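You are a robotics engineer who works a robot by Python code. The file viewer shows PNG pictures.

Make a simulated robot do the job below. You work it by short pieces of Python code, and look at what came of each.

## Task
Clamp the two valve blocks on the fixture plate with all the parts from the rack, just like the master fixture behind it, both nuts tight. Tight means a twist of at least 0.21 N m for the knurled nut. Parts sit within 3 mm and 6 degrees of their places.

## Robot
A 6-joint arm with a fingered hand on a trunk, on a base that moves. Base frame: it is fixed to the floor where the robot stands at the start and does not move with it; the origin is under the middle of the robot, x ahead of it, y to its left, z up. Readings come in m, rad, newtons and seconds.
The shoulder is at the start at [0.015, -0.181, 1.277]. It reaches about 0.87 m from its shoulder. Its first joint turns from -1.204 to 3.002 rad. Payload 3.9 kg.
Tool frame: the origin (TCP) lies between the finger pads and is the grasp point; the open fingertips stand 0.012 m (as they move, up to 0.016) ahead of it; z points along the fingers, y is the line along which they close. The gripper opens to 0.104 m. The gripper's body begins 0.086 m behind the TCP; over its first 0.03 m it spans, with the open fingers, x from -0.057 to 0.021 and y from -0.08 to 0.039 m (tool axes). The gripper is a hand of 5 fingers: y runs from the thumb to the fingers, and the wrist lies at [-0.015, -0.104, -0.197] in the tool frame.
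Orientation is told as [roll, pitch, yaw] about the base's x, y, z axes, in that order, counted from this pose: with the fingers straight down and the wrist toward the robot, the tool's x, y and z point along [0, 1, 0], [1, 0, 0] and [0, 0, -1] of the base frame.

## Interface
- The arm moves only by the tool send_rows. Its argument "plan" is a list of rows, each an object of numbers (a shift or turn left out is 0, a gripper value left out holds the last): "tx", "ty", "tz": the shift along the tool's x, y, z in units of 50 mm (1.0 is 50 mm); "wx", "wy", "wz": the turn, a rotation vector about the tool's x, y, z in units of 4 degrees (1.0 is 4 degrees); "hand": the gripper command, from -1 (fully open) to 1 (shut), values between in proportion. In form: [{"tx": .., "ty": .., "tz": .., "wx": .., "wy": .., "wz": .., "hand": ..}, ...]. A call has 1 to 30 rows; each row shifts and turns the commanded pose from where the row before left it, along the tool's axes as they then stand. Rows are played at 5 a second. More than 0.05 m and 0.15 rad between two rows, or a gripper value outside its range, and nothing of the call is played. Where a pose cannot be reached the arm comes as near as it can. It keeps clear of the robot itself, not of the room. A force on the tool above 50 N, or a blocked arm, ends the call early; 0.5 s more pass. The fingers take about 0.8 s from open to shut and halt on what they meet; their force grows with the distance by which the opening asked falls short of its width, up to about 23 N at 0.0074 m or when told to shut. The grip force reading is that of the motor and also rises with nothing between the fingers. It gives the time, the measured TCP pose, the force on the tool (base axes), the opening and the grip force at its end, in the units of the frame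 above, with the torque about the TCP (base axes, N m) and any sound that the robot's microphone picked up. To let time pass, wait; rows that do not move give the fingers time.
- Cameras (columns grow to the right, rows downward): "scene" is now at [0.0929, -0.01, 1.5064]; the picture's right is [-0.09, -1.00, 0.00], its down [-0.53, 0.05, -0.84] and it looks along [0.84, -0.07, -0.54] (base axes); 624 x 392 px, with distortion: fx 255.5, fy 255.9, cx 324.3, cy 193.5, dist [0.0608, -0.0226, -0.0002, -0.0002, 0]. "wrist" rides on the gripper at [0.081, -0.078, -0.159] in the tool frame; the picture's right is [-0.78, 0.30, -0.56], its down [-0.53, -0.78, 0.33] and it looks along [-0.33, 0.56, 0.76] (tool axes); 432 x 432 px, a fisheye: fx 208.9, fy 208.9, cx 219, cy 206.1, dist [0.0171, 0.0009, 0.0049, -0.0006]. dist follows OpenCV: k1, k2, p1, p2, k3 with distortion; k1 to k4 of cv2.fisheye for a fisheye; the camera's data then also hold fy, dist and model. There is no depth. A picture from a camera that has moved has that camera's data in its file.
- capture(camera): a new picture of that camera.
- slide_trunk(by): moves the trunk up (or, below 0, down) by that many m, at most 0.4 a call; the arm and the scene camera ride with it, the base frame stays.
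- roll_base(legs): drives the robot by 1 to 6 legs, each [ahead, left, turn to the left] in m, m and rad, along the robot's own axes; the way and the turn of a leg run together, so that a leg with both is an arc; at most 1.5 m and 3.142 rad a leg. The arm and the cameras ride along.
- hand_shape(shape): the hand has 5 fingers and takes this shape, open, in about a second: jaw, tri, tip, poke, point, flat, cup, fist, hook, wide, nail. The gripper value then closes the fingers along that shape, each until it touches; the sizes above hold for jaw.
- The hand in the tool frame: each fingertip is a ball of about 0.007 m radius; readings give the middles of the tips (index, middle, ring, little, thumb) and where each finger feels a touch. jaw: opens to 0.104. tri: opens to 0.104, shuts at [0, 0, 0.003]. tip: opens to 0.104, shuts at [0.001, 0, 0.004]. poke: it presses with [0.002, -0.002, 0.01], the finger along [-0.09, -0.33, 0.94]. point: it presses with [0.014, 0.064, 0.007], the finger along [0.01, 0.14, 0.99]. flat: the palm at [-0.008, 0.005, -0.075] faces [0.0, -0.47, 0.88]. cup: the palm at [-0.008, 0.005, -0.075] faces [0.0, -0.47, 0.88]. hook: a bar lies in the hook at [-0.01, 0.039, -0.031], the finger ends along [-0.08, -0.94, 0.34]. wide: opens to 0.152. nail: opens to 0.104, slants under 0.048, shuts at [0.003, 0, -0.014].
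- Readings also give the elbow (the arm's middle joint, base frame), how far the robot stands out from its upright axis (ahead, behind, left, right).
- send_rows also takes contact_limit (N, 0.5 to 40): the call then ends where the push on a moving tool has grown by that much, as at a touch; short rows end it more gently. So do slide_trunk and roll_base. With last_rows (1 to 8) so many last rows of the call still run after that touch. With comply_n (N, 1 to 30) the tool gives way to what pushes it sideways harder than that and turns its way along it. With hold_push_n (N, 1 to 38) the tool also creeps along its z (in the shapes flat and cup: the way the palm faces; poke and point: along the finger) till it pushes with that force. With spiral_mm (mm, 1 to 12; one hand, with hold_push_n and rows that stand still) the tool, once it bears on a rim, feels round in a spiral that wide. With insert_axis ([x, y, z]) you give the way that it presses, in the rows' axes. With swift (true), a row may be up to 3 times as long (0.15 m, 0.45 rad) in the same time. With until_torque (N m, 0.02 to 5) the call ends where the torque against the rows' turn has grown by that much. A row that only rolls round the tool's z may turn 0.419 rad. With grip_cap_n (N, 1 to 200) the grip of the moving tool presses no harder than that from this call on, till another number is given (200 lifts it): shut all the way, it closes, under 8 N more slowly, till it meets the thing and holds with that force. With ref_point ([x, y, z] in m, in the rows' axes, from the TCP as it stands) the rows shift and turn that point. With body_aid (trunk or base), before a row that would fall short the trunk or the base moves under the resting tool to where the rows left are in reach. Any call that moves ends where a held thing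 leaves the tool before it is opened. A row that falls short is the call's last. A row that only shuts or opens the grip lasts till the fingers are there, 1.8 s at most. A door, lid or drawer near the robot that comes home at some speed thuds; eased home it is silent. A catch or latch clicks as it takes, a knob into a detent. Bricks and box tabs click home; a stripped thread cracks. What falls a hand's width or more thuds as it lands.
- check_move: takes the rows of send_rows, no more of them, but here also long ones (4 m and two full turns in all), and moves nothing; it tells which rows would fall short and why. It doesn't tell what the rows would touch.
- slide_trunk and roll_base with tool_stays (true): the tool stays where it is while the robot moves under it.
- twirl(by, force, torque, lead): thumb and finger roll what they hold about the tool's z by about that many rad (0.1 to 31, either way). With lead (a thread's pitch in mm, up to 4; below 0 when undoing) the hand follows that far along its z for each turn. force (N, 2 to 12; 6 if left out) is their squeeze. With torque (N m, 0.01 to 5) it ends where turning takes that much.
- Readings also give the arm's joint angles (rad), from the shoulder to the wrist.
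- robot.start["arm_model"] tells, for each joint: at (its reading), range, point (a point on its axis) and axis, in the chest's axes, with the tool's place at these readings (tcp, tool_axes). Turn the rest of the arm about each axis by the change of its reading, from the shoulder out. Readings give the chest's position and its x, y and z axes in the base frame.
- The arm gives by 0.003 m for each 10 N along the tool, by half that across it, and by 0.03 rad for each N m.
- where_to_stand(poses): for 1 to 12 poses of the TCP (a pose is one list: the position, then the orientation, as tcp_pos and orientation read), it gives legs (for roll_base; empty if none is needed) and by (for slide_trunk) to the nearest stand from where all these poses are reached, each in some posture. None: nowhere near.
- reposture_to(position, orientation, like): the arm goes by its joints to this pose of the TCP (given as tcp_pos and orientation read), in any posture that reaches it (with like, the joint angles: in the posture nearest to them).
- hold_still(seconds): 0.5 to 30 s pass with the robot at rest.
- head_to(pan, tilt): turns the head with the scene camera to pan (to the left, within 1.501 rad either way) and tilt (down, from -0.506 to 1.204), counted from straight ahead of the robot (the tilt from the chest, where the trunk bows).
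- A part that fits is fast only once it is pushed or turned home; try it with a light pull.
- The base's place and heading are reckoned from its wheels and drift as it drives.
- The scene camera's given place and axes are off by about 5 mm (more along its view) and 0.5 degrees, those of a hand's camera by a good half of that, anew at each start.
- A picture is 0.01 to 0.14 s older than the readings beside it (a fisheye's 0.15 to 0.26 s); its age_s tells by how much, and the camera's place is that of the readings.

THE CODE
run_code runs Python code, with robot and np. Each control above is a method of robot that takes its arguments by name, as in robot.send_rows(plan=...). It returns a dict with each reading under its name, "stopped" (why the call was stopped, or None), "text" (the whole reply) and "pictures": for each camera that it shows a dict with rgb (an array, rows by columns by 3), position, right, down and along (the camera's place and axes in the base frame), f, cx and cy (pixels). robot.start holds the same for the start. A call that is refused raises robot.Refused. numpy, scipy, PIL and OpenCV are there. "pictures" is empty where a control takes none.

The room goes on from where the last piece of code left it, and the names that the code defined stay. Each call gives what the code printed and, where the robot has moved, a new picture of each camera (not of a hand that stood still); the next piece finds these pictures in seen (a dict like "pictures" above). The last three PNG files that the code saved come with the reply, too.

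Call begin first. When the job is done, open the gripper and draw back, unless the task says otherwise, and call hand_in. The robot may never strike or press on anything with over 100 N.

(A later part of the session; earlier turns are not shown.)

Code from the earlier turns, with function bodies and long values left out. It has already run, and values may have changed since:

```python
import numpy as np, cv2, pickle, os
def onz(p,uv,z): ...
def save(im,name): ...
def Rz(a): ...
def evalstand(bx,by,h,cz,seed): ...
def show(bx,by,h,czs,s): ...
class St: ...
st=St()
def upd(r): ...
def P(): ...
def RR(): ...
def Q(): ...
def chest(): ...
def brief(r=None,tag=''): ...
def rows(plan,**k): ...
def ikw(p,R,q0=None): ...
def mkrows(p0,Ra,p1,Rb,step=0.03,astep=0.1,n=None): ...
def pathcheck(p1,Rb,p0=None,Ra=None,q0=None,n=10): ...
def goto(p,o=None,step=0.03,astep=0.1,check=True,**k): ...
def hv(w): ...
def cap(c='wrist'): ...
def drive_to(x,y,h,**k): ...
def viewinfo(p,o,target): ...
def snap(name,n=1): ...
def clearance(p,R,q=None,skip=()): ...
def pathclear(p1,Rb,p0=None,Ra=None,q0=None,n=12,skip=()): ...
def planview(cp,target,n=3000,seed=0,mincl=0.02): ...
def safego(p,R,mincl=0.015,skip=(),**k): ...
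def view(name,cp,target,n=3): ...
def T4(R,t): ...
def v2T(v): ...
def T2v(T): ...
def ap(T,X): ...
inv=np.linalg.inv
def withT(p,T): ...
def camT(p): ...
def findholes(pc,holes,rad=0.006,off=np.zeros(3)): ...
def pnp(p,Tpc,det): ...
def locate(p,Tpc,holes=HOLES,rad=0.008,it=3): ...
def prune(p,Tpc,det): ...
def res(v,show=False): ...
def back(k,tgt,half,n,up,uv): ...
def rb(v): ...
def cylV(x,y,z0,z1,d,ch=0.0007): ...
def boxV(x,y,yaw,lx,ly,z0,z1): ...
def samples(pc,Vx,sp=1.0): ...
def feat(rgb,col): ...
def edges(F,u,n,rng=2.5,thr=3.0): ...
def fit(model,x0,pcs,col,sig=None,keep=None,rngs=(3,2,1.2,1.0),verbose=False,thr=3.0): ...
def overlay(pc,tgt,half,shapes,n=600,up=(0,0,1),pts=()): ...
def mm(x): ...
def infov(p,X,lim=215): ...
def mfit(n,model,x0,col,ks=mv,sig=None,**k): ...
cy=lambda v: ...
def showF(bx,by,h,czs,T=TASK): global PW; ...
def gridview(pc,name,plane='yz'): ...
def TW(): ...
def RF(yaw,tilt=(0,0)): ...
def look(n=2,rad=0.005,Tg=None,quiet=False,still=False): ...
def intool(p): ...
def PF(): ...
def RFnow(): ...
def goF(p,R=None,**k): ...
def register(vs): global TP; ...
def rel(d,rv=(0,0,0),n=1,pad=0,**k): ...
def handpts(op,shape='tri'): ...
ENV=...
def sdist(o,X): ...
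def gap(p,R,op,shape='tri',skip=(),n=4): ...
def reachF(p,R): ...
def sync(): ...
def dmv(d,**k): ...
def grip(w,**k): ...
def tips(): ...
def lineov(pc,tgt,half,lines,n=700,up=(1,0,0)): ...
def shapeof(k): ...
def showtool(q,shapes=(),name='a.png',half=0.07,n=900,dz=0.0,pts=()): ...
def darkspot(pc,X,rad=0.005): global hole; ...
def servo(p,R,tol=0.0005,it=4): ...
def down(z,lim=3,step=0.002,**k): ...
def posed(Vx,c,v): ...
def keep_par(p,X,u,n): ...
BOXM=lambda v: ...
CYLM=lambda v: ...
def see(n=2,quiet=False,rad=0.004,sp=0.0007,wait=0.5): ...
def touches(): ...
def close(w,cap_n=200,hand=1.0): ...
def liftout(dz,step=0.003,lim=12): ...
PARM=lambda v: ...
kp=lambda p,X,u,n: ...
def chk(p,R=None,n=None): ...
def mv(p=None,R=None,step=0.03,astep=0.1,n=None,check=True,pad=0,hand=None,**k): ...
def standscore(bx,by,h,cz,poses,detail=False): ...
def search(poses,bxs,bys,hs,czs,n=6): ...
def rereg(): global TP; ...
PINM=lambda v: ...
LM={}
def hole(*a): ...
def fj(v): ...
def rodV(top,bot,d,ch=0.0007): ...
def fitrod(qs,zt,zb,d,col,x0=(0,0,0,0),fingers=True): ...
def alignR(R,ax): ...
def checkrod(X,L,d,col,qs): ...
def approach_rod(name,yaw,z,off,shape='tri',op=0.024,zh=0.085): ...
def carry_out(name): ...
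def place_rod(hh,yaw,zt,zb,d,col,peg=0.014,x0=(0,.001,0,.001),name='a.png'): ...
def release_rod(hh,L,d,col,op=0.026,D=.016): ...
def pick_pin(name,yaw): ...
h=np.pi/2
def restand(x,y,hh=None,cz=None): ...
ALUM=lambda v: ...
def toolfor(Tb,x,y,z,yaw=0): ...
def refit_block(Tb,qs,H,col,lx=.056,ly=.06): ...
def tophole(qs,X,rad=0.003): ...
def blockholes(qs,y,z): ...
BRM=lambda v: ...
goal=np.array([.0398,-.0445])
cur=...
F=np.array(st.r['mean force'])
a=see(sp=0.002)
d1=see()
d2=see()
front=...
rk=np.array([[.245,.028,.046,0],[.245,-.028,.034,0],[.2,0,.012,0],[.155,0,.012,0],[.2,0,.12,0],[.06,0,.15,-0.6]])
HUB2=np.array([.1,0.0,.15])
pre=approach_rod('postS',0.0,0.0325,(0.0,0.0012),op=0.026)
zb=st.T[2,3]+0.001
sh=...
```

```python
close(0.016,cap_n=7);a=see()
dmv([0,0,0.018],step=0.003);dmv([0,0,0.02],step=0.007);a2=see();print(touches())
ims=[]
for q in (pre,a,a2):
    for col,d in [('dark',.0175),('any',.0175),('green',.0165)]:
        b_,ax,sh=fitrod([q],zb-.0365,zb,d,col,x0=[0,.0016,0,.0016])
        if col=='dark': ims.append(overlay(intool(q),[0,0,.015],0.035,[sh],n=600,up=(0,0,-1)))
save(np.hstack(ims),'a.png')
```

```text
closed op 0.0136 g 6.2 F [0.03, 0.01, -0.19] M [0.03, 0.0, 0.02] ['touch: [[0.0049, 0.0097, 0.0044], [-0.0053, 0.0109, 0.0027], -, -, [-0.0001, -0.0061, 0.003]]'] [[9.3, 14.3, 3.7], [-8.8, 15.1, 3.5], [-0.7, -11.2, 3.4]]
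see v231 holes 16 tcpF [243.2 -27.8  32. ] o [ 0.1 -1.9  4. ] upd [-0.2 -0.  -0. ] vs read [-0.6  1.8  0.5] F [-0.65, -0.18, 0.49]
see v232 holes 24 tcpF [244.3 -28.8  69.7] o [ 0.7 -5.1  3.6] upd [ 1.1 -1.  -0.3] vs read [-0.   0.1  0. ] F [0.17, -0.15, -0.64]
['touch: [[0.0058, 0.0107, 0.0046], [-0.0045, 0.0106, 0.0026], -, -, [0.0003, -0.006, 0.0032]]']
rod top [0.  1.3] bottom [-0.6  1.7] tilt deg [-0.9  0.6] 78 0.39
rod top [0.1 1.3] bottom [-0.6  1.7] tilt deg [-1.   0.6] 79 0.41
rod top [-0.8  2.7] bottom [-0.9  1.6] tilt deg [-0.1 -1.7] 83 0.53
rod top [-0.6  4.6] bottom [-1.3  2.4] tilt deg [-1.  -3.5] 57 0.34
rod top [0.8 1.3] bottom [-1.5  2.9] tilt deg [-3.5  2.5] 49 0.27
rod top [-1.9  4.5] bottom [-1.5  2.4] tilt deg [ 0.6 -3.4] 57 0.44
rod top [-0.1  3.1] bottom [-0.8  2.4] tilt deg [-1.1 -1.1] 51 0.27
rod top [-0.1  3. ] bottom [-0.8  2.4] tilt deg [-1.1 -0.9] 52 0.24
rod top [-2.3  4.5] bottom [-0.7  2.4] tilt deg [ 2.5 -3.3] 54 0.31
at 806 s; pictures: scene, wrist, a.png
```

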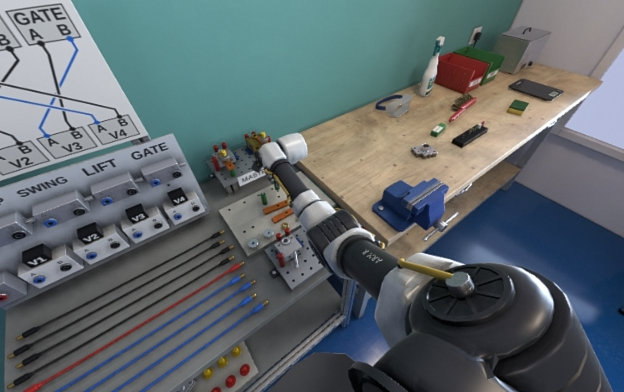

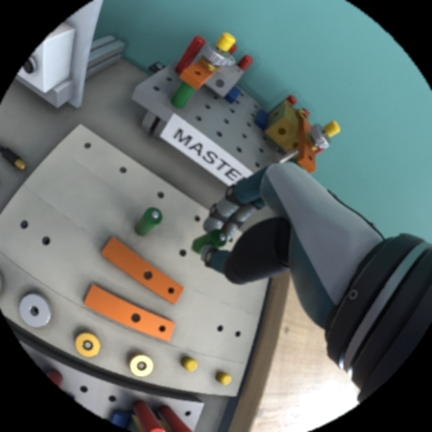

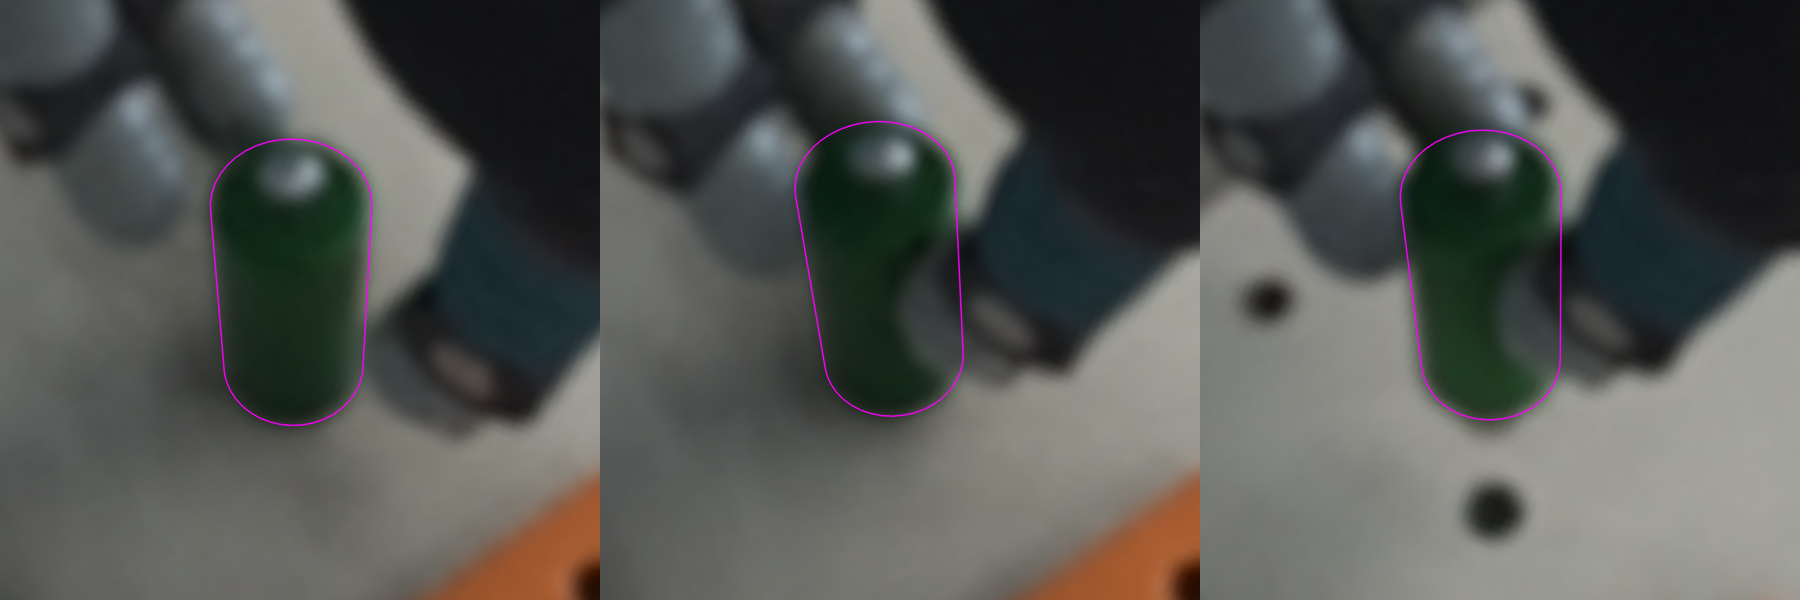

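```python
o=ENV.pop('postS');LM[('r','postS')]=np.array([.2452,-.028,-.0008])
def place_post(hh,yaw,L,zb,pt0):
    X=hole(*hh);R=RF(yaw);zt=zb-L
    mv([-.03,0,.16],-0.9);mv([-.075,X[1],.16],R);a=see();print(touches());fitrod([a],zt,zb,.0175,'dark',x0=[0,.002,0,.002])
    pt=np.array([pt0[0],pt0[1],zb+.014])
    mv(X+[0,0,.05]-R@pt,R,step=0.015);see(quiet=True);mv(X+[0,0,.02]-R@pt,R,step=0.008);see(quiet=True);mv(X+[0,0,.005]-R@pt,R,step=0.005)
    for i in range(3):
        b=see(quiet=True);b_,ax,sh=fitrod([b],zt,zb,.0175,'dark',x0=[0,.003,0,.002]);pm=np.r_[0.5*pt[:2]+0.5*(b_[:2]+[.0003,-.0003]),pt[2]]
        e=X+[0,0,.004]-ap(b['TF'],pm);print('tip error',mm(e),'holes',len(b['det']))
        if np.abs(e[:2]).max()<0.0004: break
        dmv(e*[0.9,0.9,0.5])
    zs=zb;r=down(zs-0.003,2.0,step=0.0015);c=see();left=st.T[2,3]-zs;print('left to seat',mm(left),touches())
    b_,ax,sh2=fitrod([c],zt,zb,.0175,'dark',x0=[0,.003,0,.002])
    save(np.hstack([overlay(q,X+[0,0,.015],0.04,[ap(q['TF'],s_),cylV(X[0],X[1],-0.0001,0,.007,0)],n=700) for q,s_ in((b,sh),(c,sh2))]),'a.png');return left
mv([.2,-.01,.15]);mv([.08,0,.155],-0.4);restand(0.5,0.37,0.02)
left=place_post((0,1),-1.45,.0365,zb,(-.0003,.0019))
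```

```text
base [0.5019, 0.3665, 0.017] None
look v233 pnp 20 0.06 tcpF [ 81.8   1.9 156. ] o [  -2.9    6.9 -407.5] pnp-read [-2.4  2.3 -1.4] [-0.5 -1.7 -0.6]
see v234 holes 22 tcpF [-75.9  75.8 160.7] o [   -0.      1.3 -1449.7] upd [-0.9  0.8  0.7] vs read [ 0.  -1.  -0.1] F [-0.37, 0.21, -0.72]
['touch: [[0.0052, 0.0086, 0.0033], [-0.0044, 0.0094, 0.003], -, -, [-0.0013, -0.0061, 0.0032]]']
rod top [-0.3  3.2] bottom [-1.3  2. ] tilt deg [-1.6 -1.9] 50 0.24
rod top [-1.3  3.2] bottom [-1.7  2.5] tilt deg [-0.6 -1.2] 46 0.13
tip error [ 0.  -0.4 -1.1] holes 15
STOPPED: stopped in row 15: the force on the tool changed by as much as was ask at [-60.2  76.5  34.6]
down -> [-60.3  76.4  34.7] F [0.21, -0.15, 0.39] M [-0.02, -0.01, 0.01] []
see v238 holes 14 tcpF [-59.6  76.9  32.8] o [   -1.9    -0.  -1449.9] upd [ 0.6  0.4 -1.8] vs read [ 0.6  0.4 -1.9] F [0.11, 0.07, 0.77]
left to seat -0.1 ['touch: [[0.0044, 0.0087, 0.0035], [-0.0043, 0.0115, 0.0044], -, -, [-0.0008, -0.0062, 0.0033]]']
rod top [-1.8  3.4] bottom [-1.8  2. ] tilt deg [ 0.  -2.3] 49 0.21
at 830 s; pictures: scene, wrist, a.png
```

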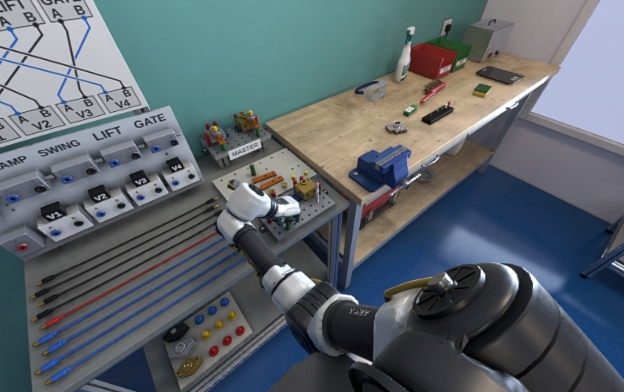

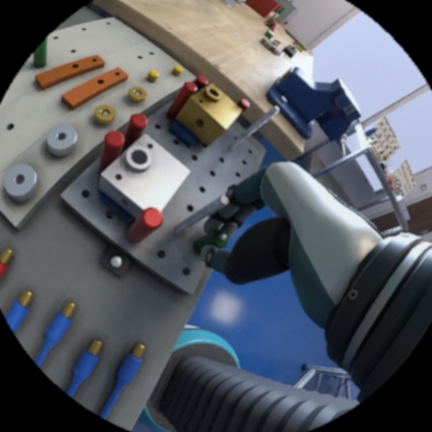

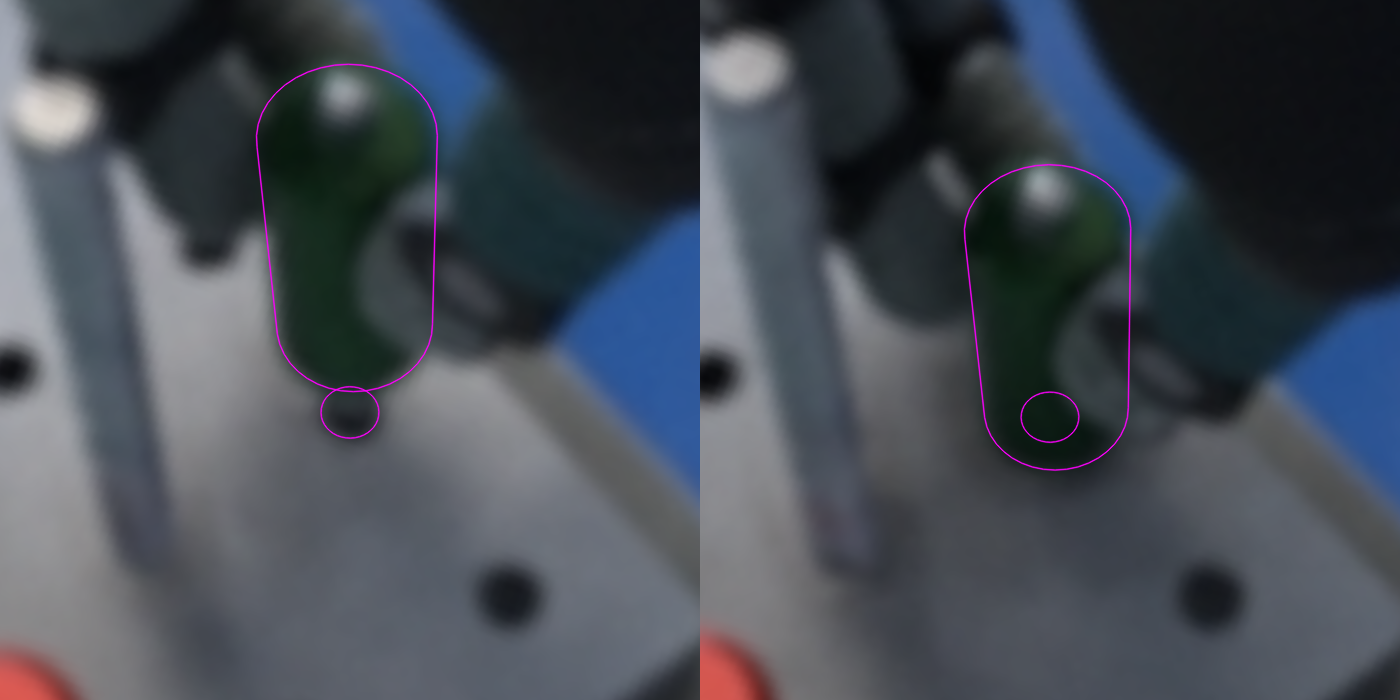

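```python
def release_post(hh,L):
    X=hole(*hh);grip(0.027);t=touches();dmv([0,0,0.022],step=0.008);mv([st.T[0,3]-.003,st.T[1,3],.15]);st.hidden|={hh};d1=see(quiet=True)
    mv([-.02,0,.155],-0.9);mv([.08,0,.155],-0.4);d2=see(quiet=True);ENV['p%d%d'%hh]=('c',X[0],X[1],.018,0,L+.004)
    save(np.hstack([overlay(x,X+[0,0,.02],0.06,[cylV(X[0],X[1],0,L,.017)],n=600) for x in (d1,d2)]),'b.png')
release_post((0,1),.036)
restand(0.645,0.3,0.05);mv([.16,0,.15],0.);see()
pre=approach_rod('postT',0.0,0.0445,(0.0,0.0018),op=0.026);zb=st.T[2,3]+0.001
fitrod([pre],zb-.0485,zb,.0175,'dark',x0=[0,.0016,0,.0016])
close(0.016,cap_n=7)
dmv([0,0,0.018],step=0.003);dmv([0,0,0.02],step=0.007);a2=see();print(touches())
b_,ax,sh=fitrod([a2],zb-.0485,zb,.0175,'dark',x0=[0,.0016,0,.0016]);showtool(a2,[ap(a2['TF'],sh)],half=0.05,dz=0.01,n=600);
```

```text
base [0.642, 0.3032, 0.051] None
look v241 pnp 18 0.07 tcpF [ 77.2  -0.5 158. ] o [  -5.3   -3.7 -405. ] pnp-read [ 1.8 -2.3  0.2] [-3.3 -2.3  0.1]
see v242 holes 30 tcpF [161.8  -1.4 148.9] o [ 1.9 -2.1  2.5] upd [ 1.8 -1.4 -1.1] vs read [-0.8  0.7 -0.1] F [-0.07, 0.12, 0.17]
gap (24.0, 'sA', 'thumb')
see v245 holes 18 tcpF [243.5  26.5  63. ] o [-4.2  3.2 -3.8] upd [ 0.3 -1.5  0.5] vs read [-2.6  0.2  1.2] F [-0.02, 0.09, 0.21]
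see v246 holes 17 tcpF [243.3  28.3  44.6] o [ 1.9 -0.1  3.7] upd [0.1 0.3 0.1] vs read [-1.5  0.1  1.1] F [-0.29, 0.0, -0.02]
rod in tool [-0.3  1.6  3.1]
rod top [0.2 0.9] bottom [-0.4  2. ] tilt deg [-0.7  1.4] 91 0.31
closed op 0.0135 g 6.1 F [-0.02, -0.01, 0.08] M [0.02, -0.02, 0.01] ['touch: [[0.005, 0.009, 0.0041], [-0.0053, 0.0096, 0.0041], -, -, [0.0002, -0.0075, 0.0033]]'] [[7.5, 13.5, 3.7], [-8.7, 11.7, 3.6], [-0.4, -14.2, 2.1]]
see v247 holes 17 tcpF [242.8  28.6  81.7] o [ 2.6 -0.3  3.4] upd [-0.5  0.3 -0.9] vs read [-0.9 -0.  -0.8] F [-0.12, 0.56, 0.03]
['touch: [[0.005, 0.0091, 0.0047], [-0.0054, 0.0093, 0.0046], -, -, [0.0, -0.0074, 0.0041]]']
rod top [0.9 0.5] bottom [-0.1  2.6] tilt deg [-1.2  2.4] 61 0.23
at 860 s; pictures: scene, wrist, b.png, a.png
```

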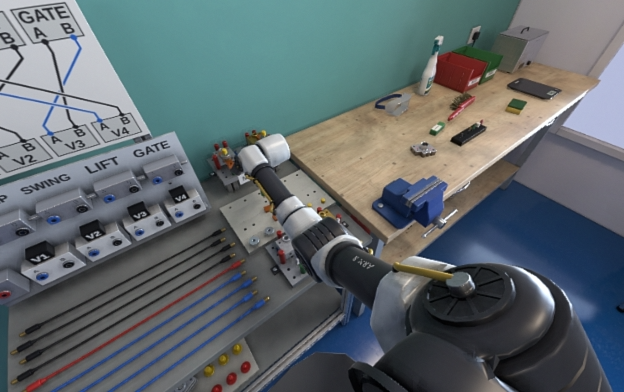

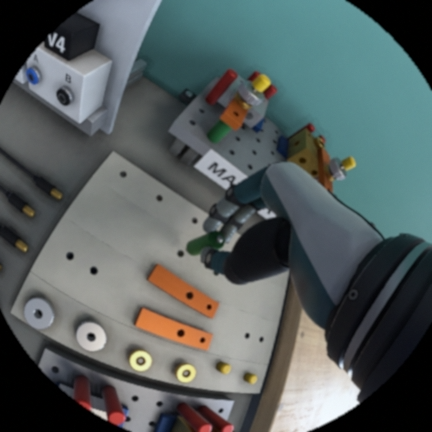

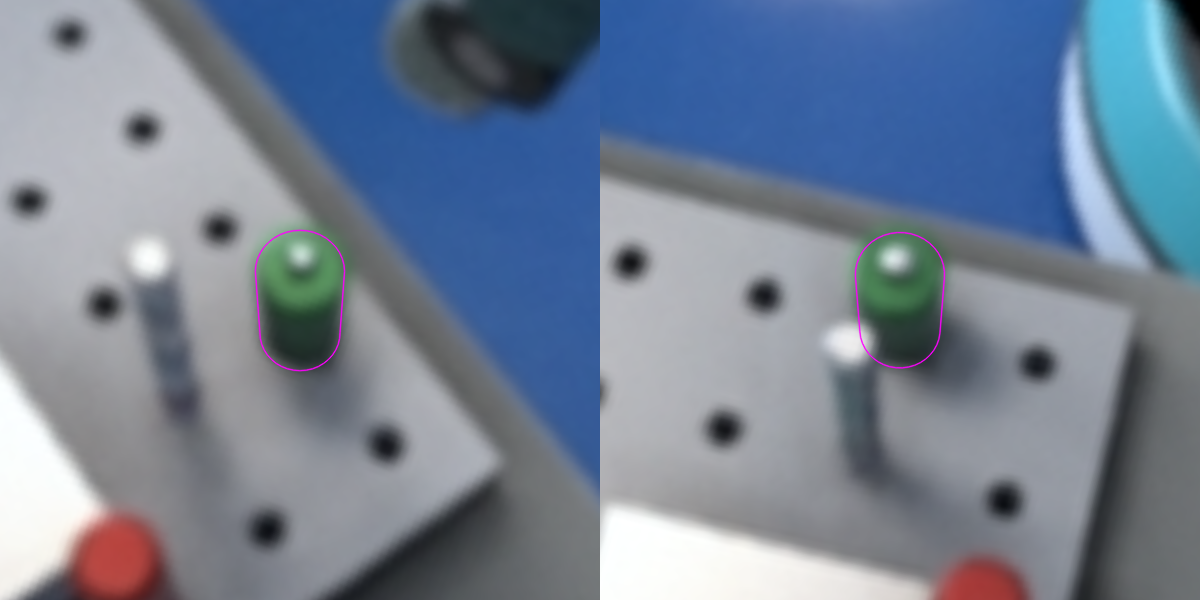

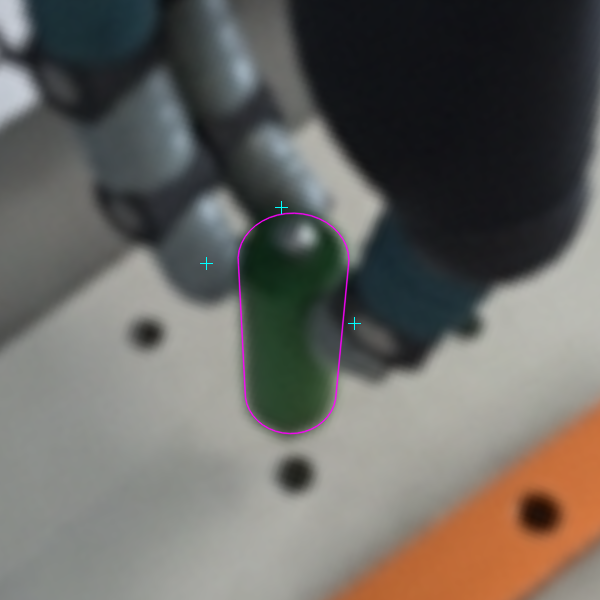

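```python
o=ENV.pop('postT');LM[('r','postT')]=np.array([.2452,.028,-.0008])
mv([.2,.01,.155]);mv([.08,0,.16],-0.4);restand(0.5,0.35,0.02)
print(min(gap([-.06,-.075,zz],-1.45,.026,n=1)[0] for zz in np.arange(.044,.14,.005)))
left=place_post((0,6),-1.45,.0485,zb,(-.0001,.0023))
```

```text
base [0.5049, 0.3496, 0.018] None
look v248 pnp 18 0.07 tcpF [ 80.6   0.8 161.9] o [  -3.6   -1.  -401.7] pnp-read [-3.5  1.  -1. ] [-1.5 -2.3 -0.6]
(16.5, 'studR', 'index')
see v249 holes 20 tcpF [-74.6 -73.8 159.3] o [   -2.6     2.3 -1450.6] upd [ 0.4  1.2 -0.7] vs read [-0.2  0.3 -1.2] F [0.1, 0.01, -0.57]
['touch: [[0.0063, 0.0087, 0.0039], [-0.0058, 0.0079, 0.0023], -, -, [0.0012, -0.0076, 0.002]]']
rod top [1.3 1.1] bottom [-1.6  0.9] tilt deg [-3.4 -0.2] 53 0.25
rod top [0.6 0.7] bottom [-1.7 -0. ] tilt deg [-2.8 -0.8] 56 0.22
tip error [ 1.  -1.2 -0.4] holes 18
rod top [1.  0.8] bottom [-1.8 -0. ] tilt deg [-3.3 -1. ] 54 0.22
tip error [-0.2 -0.1  0.3] holes 18
STOPPED: stopped in row 5: the force on the tool changed by as much as was aske at [-59.1 -73.6  61.5]
down -> [-59.2 -73.5  61.5] F [-0.43, 0.11, 0.32] M [0.03, 0.03, -0.03] []
see v254 holes 17 tcpF [-59.8 -73.3  60.5] o [   -3.6    -1.4 -1450.3] upd [-0.7  0.3 -1. ] vs read [-0.7  0.2 -1.1] F [-0.26, 0.12, 0.65]
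left to seat 14.9 ['touch: [[0.0052, 0.0089, 0.0037], [-0.0048, 0.0074, 0.0036], -, -, [-0.0002, -0.0076, 0.003]]']
rod top [0.8 0.7] bottom [-2.1 -0.1] tilt deg [-3.4 -1. ] 55 0.22
at 881 s; pictures: scene, wrist, a.png
```

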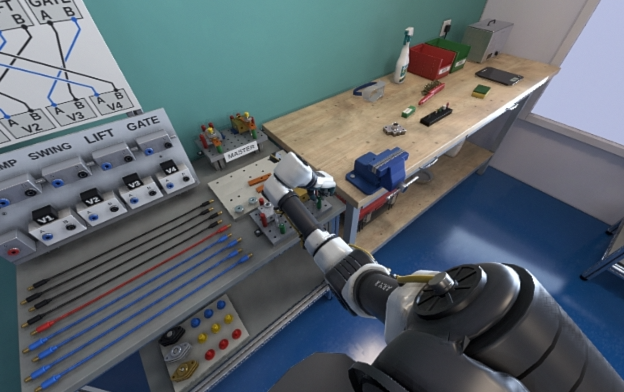

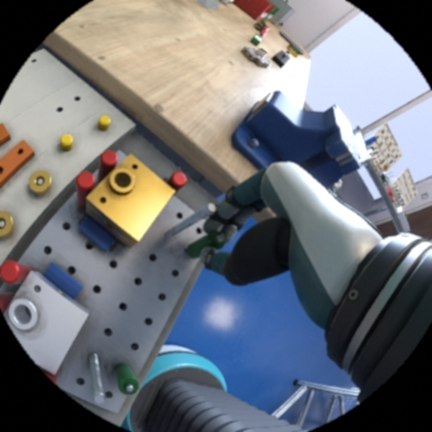

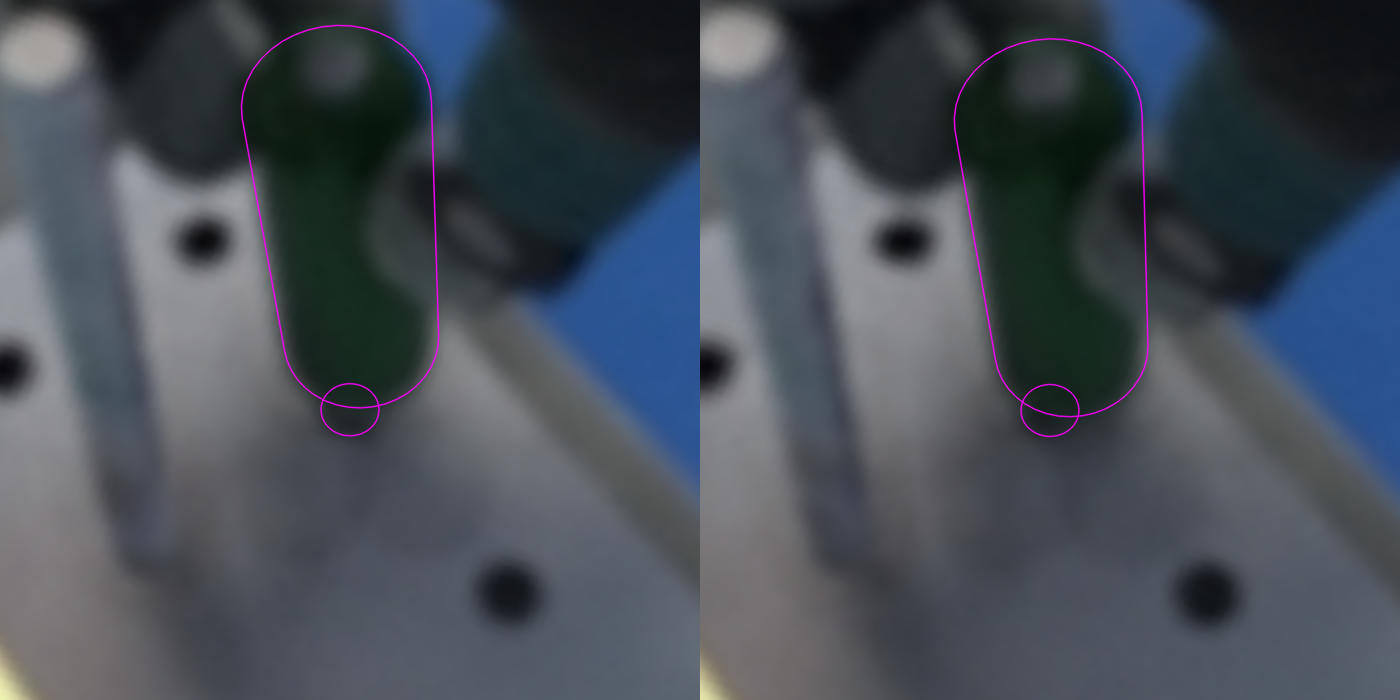

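```python
def retry_post(hh,L,zb):
    X=hole(*hh);zt=zb-L;dmv([0,0,0.003]);b=see();b_,ax,sh=fitrod([b],zt,zb,.0175,'dark',x0=[0,.001,-.001,.0])
    R=alignR(st.T[:3,:3],np.array([ax[0]*.6,ax[1]*.6,1])/np.linalg.norm([ax[0]*.6,ax[1]*.6,1]));pt=b_+ax*.014*.7+[0,0,.014*.3];mv(X+[0,0,.0045]-R@pt,R)
    for i in range(3):
        b=see(quiet=True);b_,ax,sh=fitrod([b],zt,zb,.0175,'dark',x0=[0,.001,-.001,.0]);pt=b_+ax*.014*.7+[0,0,.014*.3]
        e=X+[0,0,.004]-ap(b['TF'],pt);print('tip error',mm(e),'holes',len(b['det']))
        if np.abs(e[:2]).max()<0.0004: break
        dmv(e*[0.9,0.9,0.5])
    r=down(zb-0.003,2.0,step=0.0015);c=see();left=st.T[2,3]-zb;print('left to seat',mm(left),touches())
    b_,ax,sh2=fitrod([c],zt,zb,.0175,'dark',x0=[0,.001,-.001,.0])
    save(np.hstack([overlay(q,X+[0,0,.015],0.04,[ap(q['TF'],s_),cylV(X[0],X[1],-0.0001,0,.007,0)],n=700) for q,s_ in((b,sh),(c,sh2))]),'a.png');return left
left=retry_post((0,6),.0485,zb)
```

```text
see v255 holes 18 tcpF [-60.  -73.4  62.9] o [   -3.6    -1.1 -1450.6] upd [-0.2 -0.1 -0.6] vs read [-1.2  0.7 -0. ] F [-0.14, 0.23, 0.18]
rod top [1.1 0.7] bottom [-2. -0.] tilt deg [-3.7 -0.8] 53 0.23
rod top [1.  0.8] bottom [-2.2  0.2] tilt deg [-3.8 -0.7] 53 0.31
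tip error [-0.1  0.3 -1.3] holes 17
STOPPED: stopped in row 14: the force on the tool changed by as much as was ask at [-59.6 -75.2  46.8]
down -> [-59.6 -75.2  46.8] F [-0.26, 0.23, 0.98] M [0.02, 0.0, 0.03] []
see v257 holes 16 tcpF [-59.9 -75.1  46.6] o [   37.7    -7.8 -1450.1] upd [-0.3  0.1 -0.3] vs read [-0.1  0.1  0.1] F [-0.37, 0.2, 0.09]
left to seat 1.0 ['touch: [[0.0043, 0.0095, 0.0035], [-0.0054, 0.008, 0.004], -, -, [0.0004, -0.0079, 0.0038]]']
rod top [0.9 1.2] bottom [-1.9 -0.9] tilt deg [-3.3 -2.5] 54 0.19
at 888 s; pictures: scene, wrist, a.png
```

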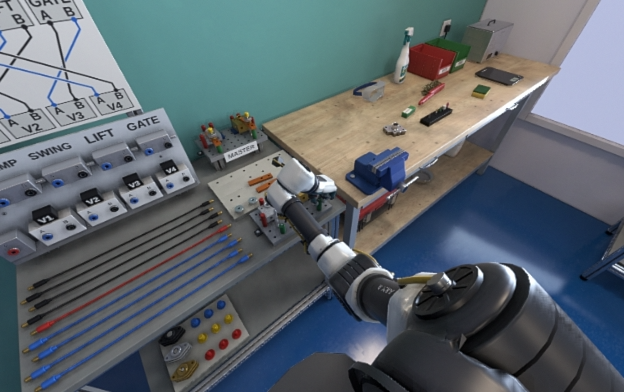

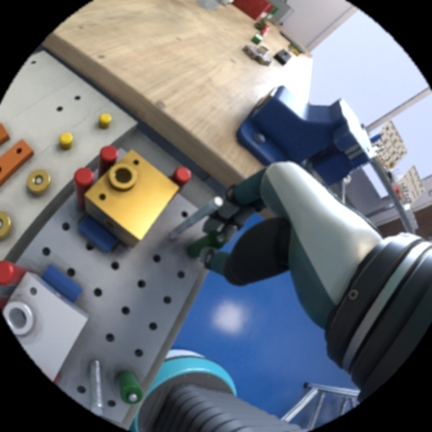

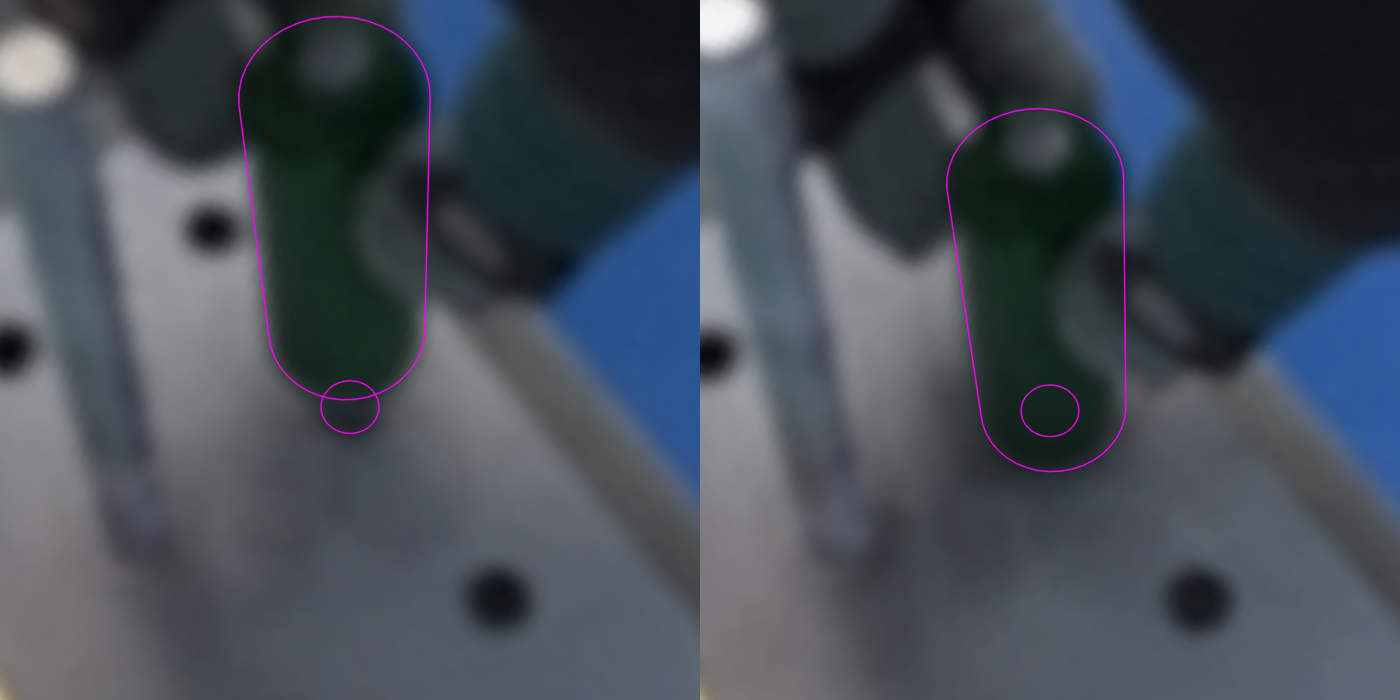

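```python
release_post((0,6),.048)
grip(0.031);restand(0.63,0.3,0.05);mv([.155,-.017,.13],0.);a0=see()
def strapT(hx,hy,yaw,z=-.001): return T4(Rz(yaw),[hx,hy,z])   # origin: stud hole, underside; y toward the toe
SV=boxV(0,.005,0,.0214,.0934,0,.010)
def fitstrap(T0,qs,sig=(.003,.003,.05),keep=None):
    m=lambda v:ap(T0@T4(Rz(v[2]),[v[0],v[1],0]),SV)
    v,inf=fit(m,np.zeros(3),qs,'orange',sig=sig,keep=keep,rngs=(3,2,1.2,1.0));print('strap change',mm(v),inf['n'],inf['rms']);return T0@T4(Rz(v[2]),[v[0],v[1],0])
def spot(q,T,Xl,rad=0.003):
    qq=withT(q,inv(T)@camT(q));d=findholes_at(qq,Xl,rad);return d
def findholes_at(pc,X,rad):
    LM[('t',0)]=np.array(X,float)
    try: d=findholes(pc,[('t',0)],rad)
    finally: del LM[('t',0)]
    return (mm(onz(pc,d[0][1],X[2])[:2]).tolist(),float(mm(d[0][2]))) if d else None
TsB=strapT(.1554,-.0053,0.0)
ps=ap(TsB,[0,-.012,0]);ps[2]=0
print(gap(ps+[0,0,.012],0.,.031,skip=('sB','rack')))
mv(ps+[0,0,.07],0.);a1=see();mv(ps+[0,0,.035],0.,step=0.008);a=see()
TsB=fitstrap(TsB,[a0,a1,a]);print([spot(q,TsB,[0,0,.01]) for q in (a0,a1,a)],[spot(q,TsB,[0,-.03,.01]) for q in (a0,a1,a)])
showtool(a,[ap(TsB,SV),shapeof('sA')],half=0.08,dz=0.02);
```

```text
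base [0.628, 0.2993, 0.048] None
look v260 pnp 17 0.08 tcpF [ 80.3  -2.6 155.5] o [   2.6   -3.3 -396.4] pnp-read [ 1.1 -2.3 -0.6] [ 2.2 -2.  -0.9]
see v261 holes 29 tcpF [153.8 -17.2 129.1] o [-1.  -0.1 -0.9] upd [-1.2 -0.2 -0.9] vs read [-0.6  0.   0.4] F [-0.24, 0.05, 0.06]
[(-2.1, 'sA', 'middle'), (2.2, 'w1', 'thumb'), (20.5, 'table', 'thumb'), (27.9, 'w0', 'thumb')]
see v262 holes 19 tcpF [154.2 -17.   71.7] o [-0.2 -0.9 -1.1] upd [-1.2  0.3  1.7] vs read [ 0.8  1.4 -0.9] F [-0.06, 0.22, -0.22]
see v263 holes 13 tcpF [157.9 -17.4  34.3] o [-0.7 -1.2 -0.8] upd [ 2.5 -0.1 -0.7] vs read [ 1.3  0.3 -0. ] F [0.02, 0.15, -0.35]
strap change [-0.5  0.5 -3.9] 375 0.18
[([0.0, -0.4], 8.0), ([-0.1, -0.1], 8.1), ([-0.2, 0.0], 8.3)] [([0.0, -29.9], 6.1), None, None]
at 906 s; pictures: scene, wrist, b.png, a.png
```

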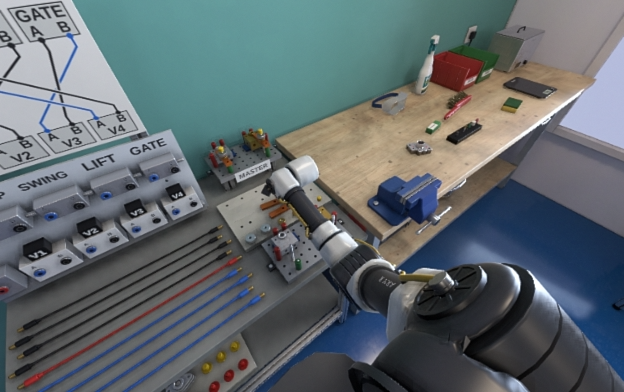

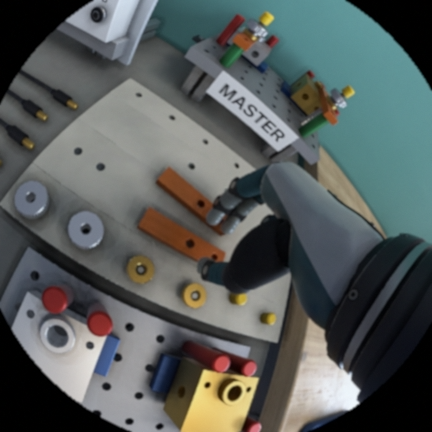

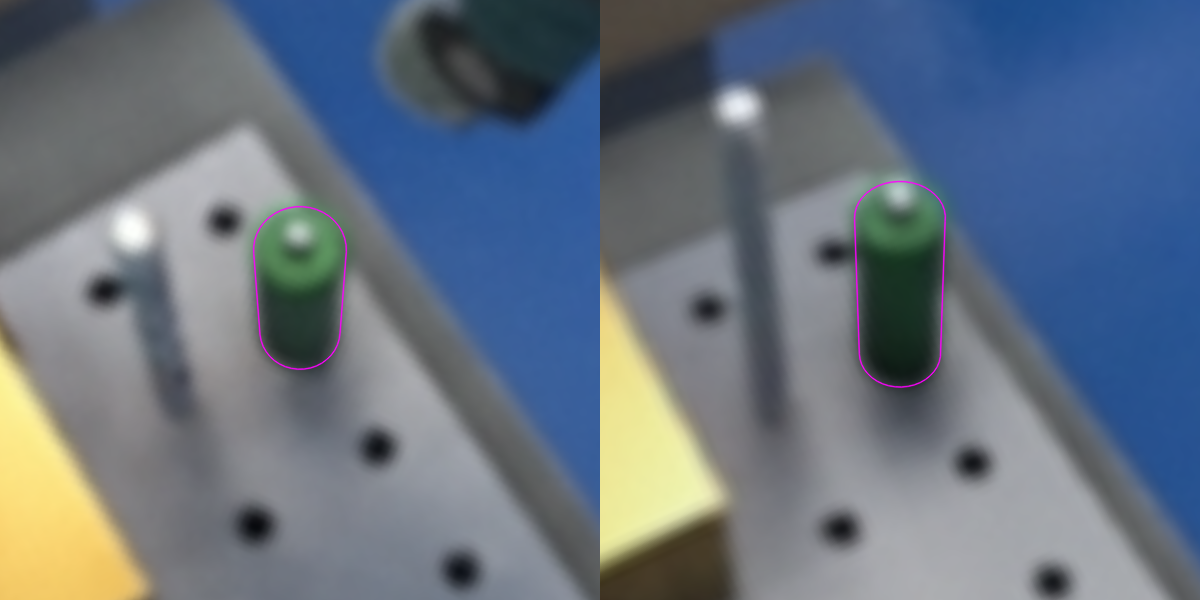

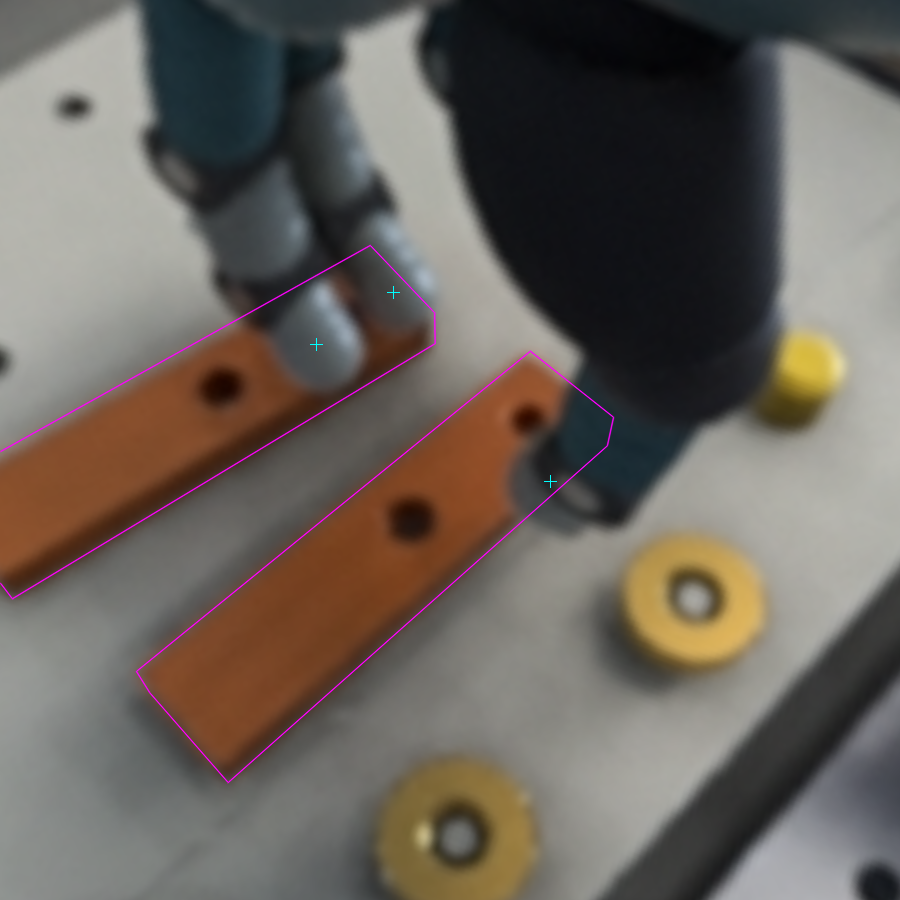

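```python
TsA=fitstrap(strapT(.2009,.0007,-.128),[a0,a1]);print(T2v(TsA),[spot(q,TsA,[0,0,.01]) for q in (a0,a1,a)])
for nm,T,yw in [('sB',TsB,0.),('sA',TsA,-.128)]:
    for op in [.031,.028]:
        for dy in [-.012,-.006]:
            for dx in [-.001,0,.001]:
                p=ap(T,[dx,dy,0]);p[2]=.012;print(nm,op,dy,dx,gap(p,yw,op,skip=(nm,'rack'),n=2))
```

```text
strap change [-0.5  0.8 -7.5] 199 0.17
[ 0.2005  0.0016 -0.001   0.      0.     -0.1355] [([0.2, -0.8], 7.4), ([-0.1, -0.4], 7.8), ([0.2, -0.2], 7.9)]
sB 0.031 -0.012 -0.001 [(-0.8, 'sA', 'middle'), (1.3, 'w1', 'thumb')]
sB 0.031 -0.012 0 [(-1.6, 'sA', 'middle'), (2.0, 'w1', 'thumb')]
sB 0.031 -0.012 0.001 [(-2.3, 'sA', 'middle'), (2.8, 'w1', 'thumb')]
sB 0.031 -0.006 -0.001 [(-0.1, 'sA', 'middle'), (4.9, 'w1', 'thumb')]
sB 0.031 -0.006 0 [(-1.0, 'sA', 'middle'), (5.5, 'w1', 'thumb')]
sB 0.031 -0.006 0.001 [(-1.8, 'sA', 'middle'), (6.2, 'w1', 'thumb')]
sB 0.028 -0.012 -0.001 [(0.5, 'sA', 'middle'), (2.4, 'w1', 'thumb')]
sB 0.028 -0.012 0 [(-0.3, 'sA', 'middle'), (3.2, 'w1', 'thumb')]
sB 0.028 -0.012 0.001 [(-1.2, 'sA', 'middle'), (4.0, 'w1', 'thumb')]
sB 0.028 -0.006 -0.001 [(0.9, 'sA', 'middle'), (5.9, 'w1', 'thumb')]
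sB 0.028 -0.006 0 [(0.3, 'sA', 'middle'), (6.6, 'w1', 'thumb')]
sB 0.028 -0.006 0.001 [(-0.5, 'sA', 'middle'), (7.3, 'w1', 'thumb')]
sA 0.031 -0.012 -0.001 [(-0.4, 'sB', 'thumb'), (20.5, 'table', 'thumb')]
sA 0.031 -0.012 0 [(0.5, 'sB', 'thumb'), (20.5, 'table', 'thumb')]
sA 0.031 -0.012 0.001 [(1.2, 'sB', 'thumb'), (20.5, 'table', 'thumb')]
sA 0.031 -0.006 -0.001 [(0.3, 'sB', 'thumb'), (20.5, 'table', 'thumb')]
sA 0.031 -0.006 0 [(1.0, 'sB', 'thumb'), (20.5, 'table', 'thumb')]
sA 0.031 -0.006 0.001 [(1.8, 'sB', 'thumb'), (20.5, 'table', 'thumb')]
sA 0.028 -0.012 -0.001 [(0.8, 'sB', 'thumb'), (20.5, 'table', 'thumb')]
sA 0.028 -0.012 0 [(1.5, 'sB', 'thumb'), (20.5, 'table', 'thumb')]
sA 0.028 -0.012 0.001 [(2.3, 'sB', 'thumb'), (20.5, 'table', 'thumb')]
sA 0.028 -0.006 -0.001 [(1.4, 'sB', 'thumb'), (20.5, 'table', 'thumb')]
sA 0.028 -0.006 0 [(2.2, 'sB', 'thumb'), (20.5, 'table', 'thumb')]
sA 0.028 -0.006 0.001 [(3.0, 'sB', 'thumb'), (20.5, 'table', 'thumb')]
at 906 s; pictures: none, as the robot has not moved
```

```python
def pick_strap(name,Ts,dx,op):
    yw=np.arctan2(Ts[1,0],Ts[0,0]);p=ap(Ts,[dx,-.011,0]);p[2]=0;R=RF(yw)
    grip(op);mv(p+[0,0,.04],R,step=0.012);see(quiet=True);mv(p+[0,0,.026],R,step=0.005)
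    for i in range(3):
        a=see(quiet=True,sp=0.0012);Ts=fitstrap(Ts,[a]);p=ap(Ts,[dx,-.011,0]);p[2]=0;e=p[:2]-st.T[:2,3];print('err',mm(e))
        if np.abs(e).max()<0.0006:break
        dmv([e[0],e[1],0])
    r=down(.0115,2.5,step=0.003);a=see(sp=0.0012);print(touches())
    if st.T[2,3]>0.0135: raise Exception('stopped high')
    if st.r['mean force'][2]>1: dmv([0,0,0.001])
    Ts=fitstrap(Ts,[a]);close(0.022,cap_n=15);pk=see(sp=0.0012)
    liftout(0.006);dmv([0,0,0.03],step=0.01);a2=see();print(touches());ENV.pop(name)
    Tin=inv(pk['TF'])@Ts;Tin=inhand_strap(Tin,a2,True);return Tin
def inhand_strap(Tin,q,show=False,name='a.png'):
    kp=lambda p,X,u,n:(X[:,0]>0.016)
    T=fitstrap(Tin,[intool(q)],sig=(.002,.003,.05),keep=kp);print('hole in tool',mm(T[:3,3]),'hole spot',spot(intool(q),T,[0,0,.01]),'yaw',mm(np.arctan2(T[1,1],T[0,1])))
    if show: save(overlay(intool(q),[0.015,0,.005],0.055,[ap(T,SV),ap(T,cylV(0,0,.0099,.01,.008,0))],n=800,up=(0,0,-1)),name)
    return T
Tin=pick_strap('sA',TsA,0.001,0.028)
```

```text
strap change [ 0.1 -0.4  2.4] 142 0.16
err [-0.7 -0.5]
strap change [-0. -0. -0.] 135 0.14
err [0.3 0.1]
down -> [197.9 -10.3  11.1] F [-0.04, -0.19, 0.38] M [0.01, -0.01, 0.0] []
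see v267 holes 11 tcpF [199.8  -9.7  11.5] o [  -0.8   -2.7 -139.4] upd [-0.   0.3  0. ] vs read [1.9 0.7 0.5] F [-0.28, -0.14, 0.73]
['touch: [[0.0112, 0.0207, 0.0123], -, -, -, -]']
strap change [ 0.3 -0.2  4.4] 160 0.25
closed op 0.0213 g 15.0 F [0.01, -0.17, 0.57] M [0.03, -0.04, -0.03] ['touch: [[0.0093, 0.0118, 0.0035], [-0.0076, 0.0116, 0.0029], -, -, [0.0009, -0.0098, 0.0027]]'] [[9.7, 15.8, 2.7], [-8.2, 17.2, 2.2], [0.9, -15.2, 2.1]]
see v268 holes 11 tcpF [199.2  -9.4  11.3] o [  -0.7   -2.8 -139.5] upd [-0.5  0.3 -0.2] vs read [1.9 0.7 0.5] F [-0.15, -0.31, 0.59]
  z 14.3 [-0.1   0.05 -0.81] 0.0208;  z 17.3 [ 0.41  0.   -0.37] 0.0208;
see v269 holes 17 tcpF [199.1 -10.   48.1] o [  -0.3   -1.8 -139.8] upd [-0.2 -0.6  0.8] vs read [0.8 1.3 0.4] F [-0.24, -0.14, -0.66]
['touch: [[0.0082, 0.0118, 0.0033], [-0.0086, 0.0119, 0.0027], -, -, [0.0013, -0.0102, 0.0015]]']
strap change [ 0.7  0.7 11.6] 124 0.36
hole in tool [11.   0.7 12.3] hole spot None yaw -22.4
at 920 s; pictures: scene, wrist, a.png
```

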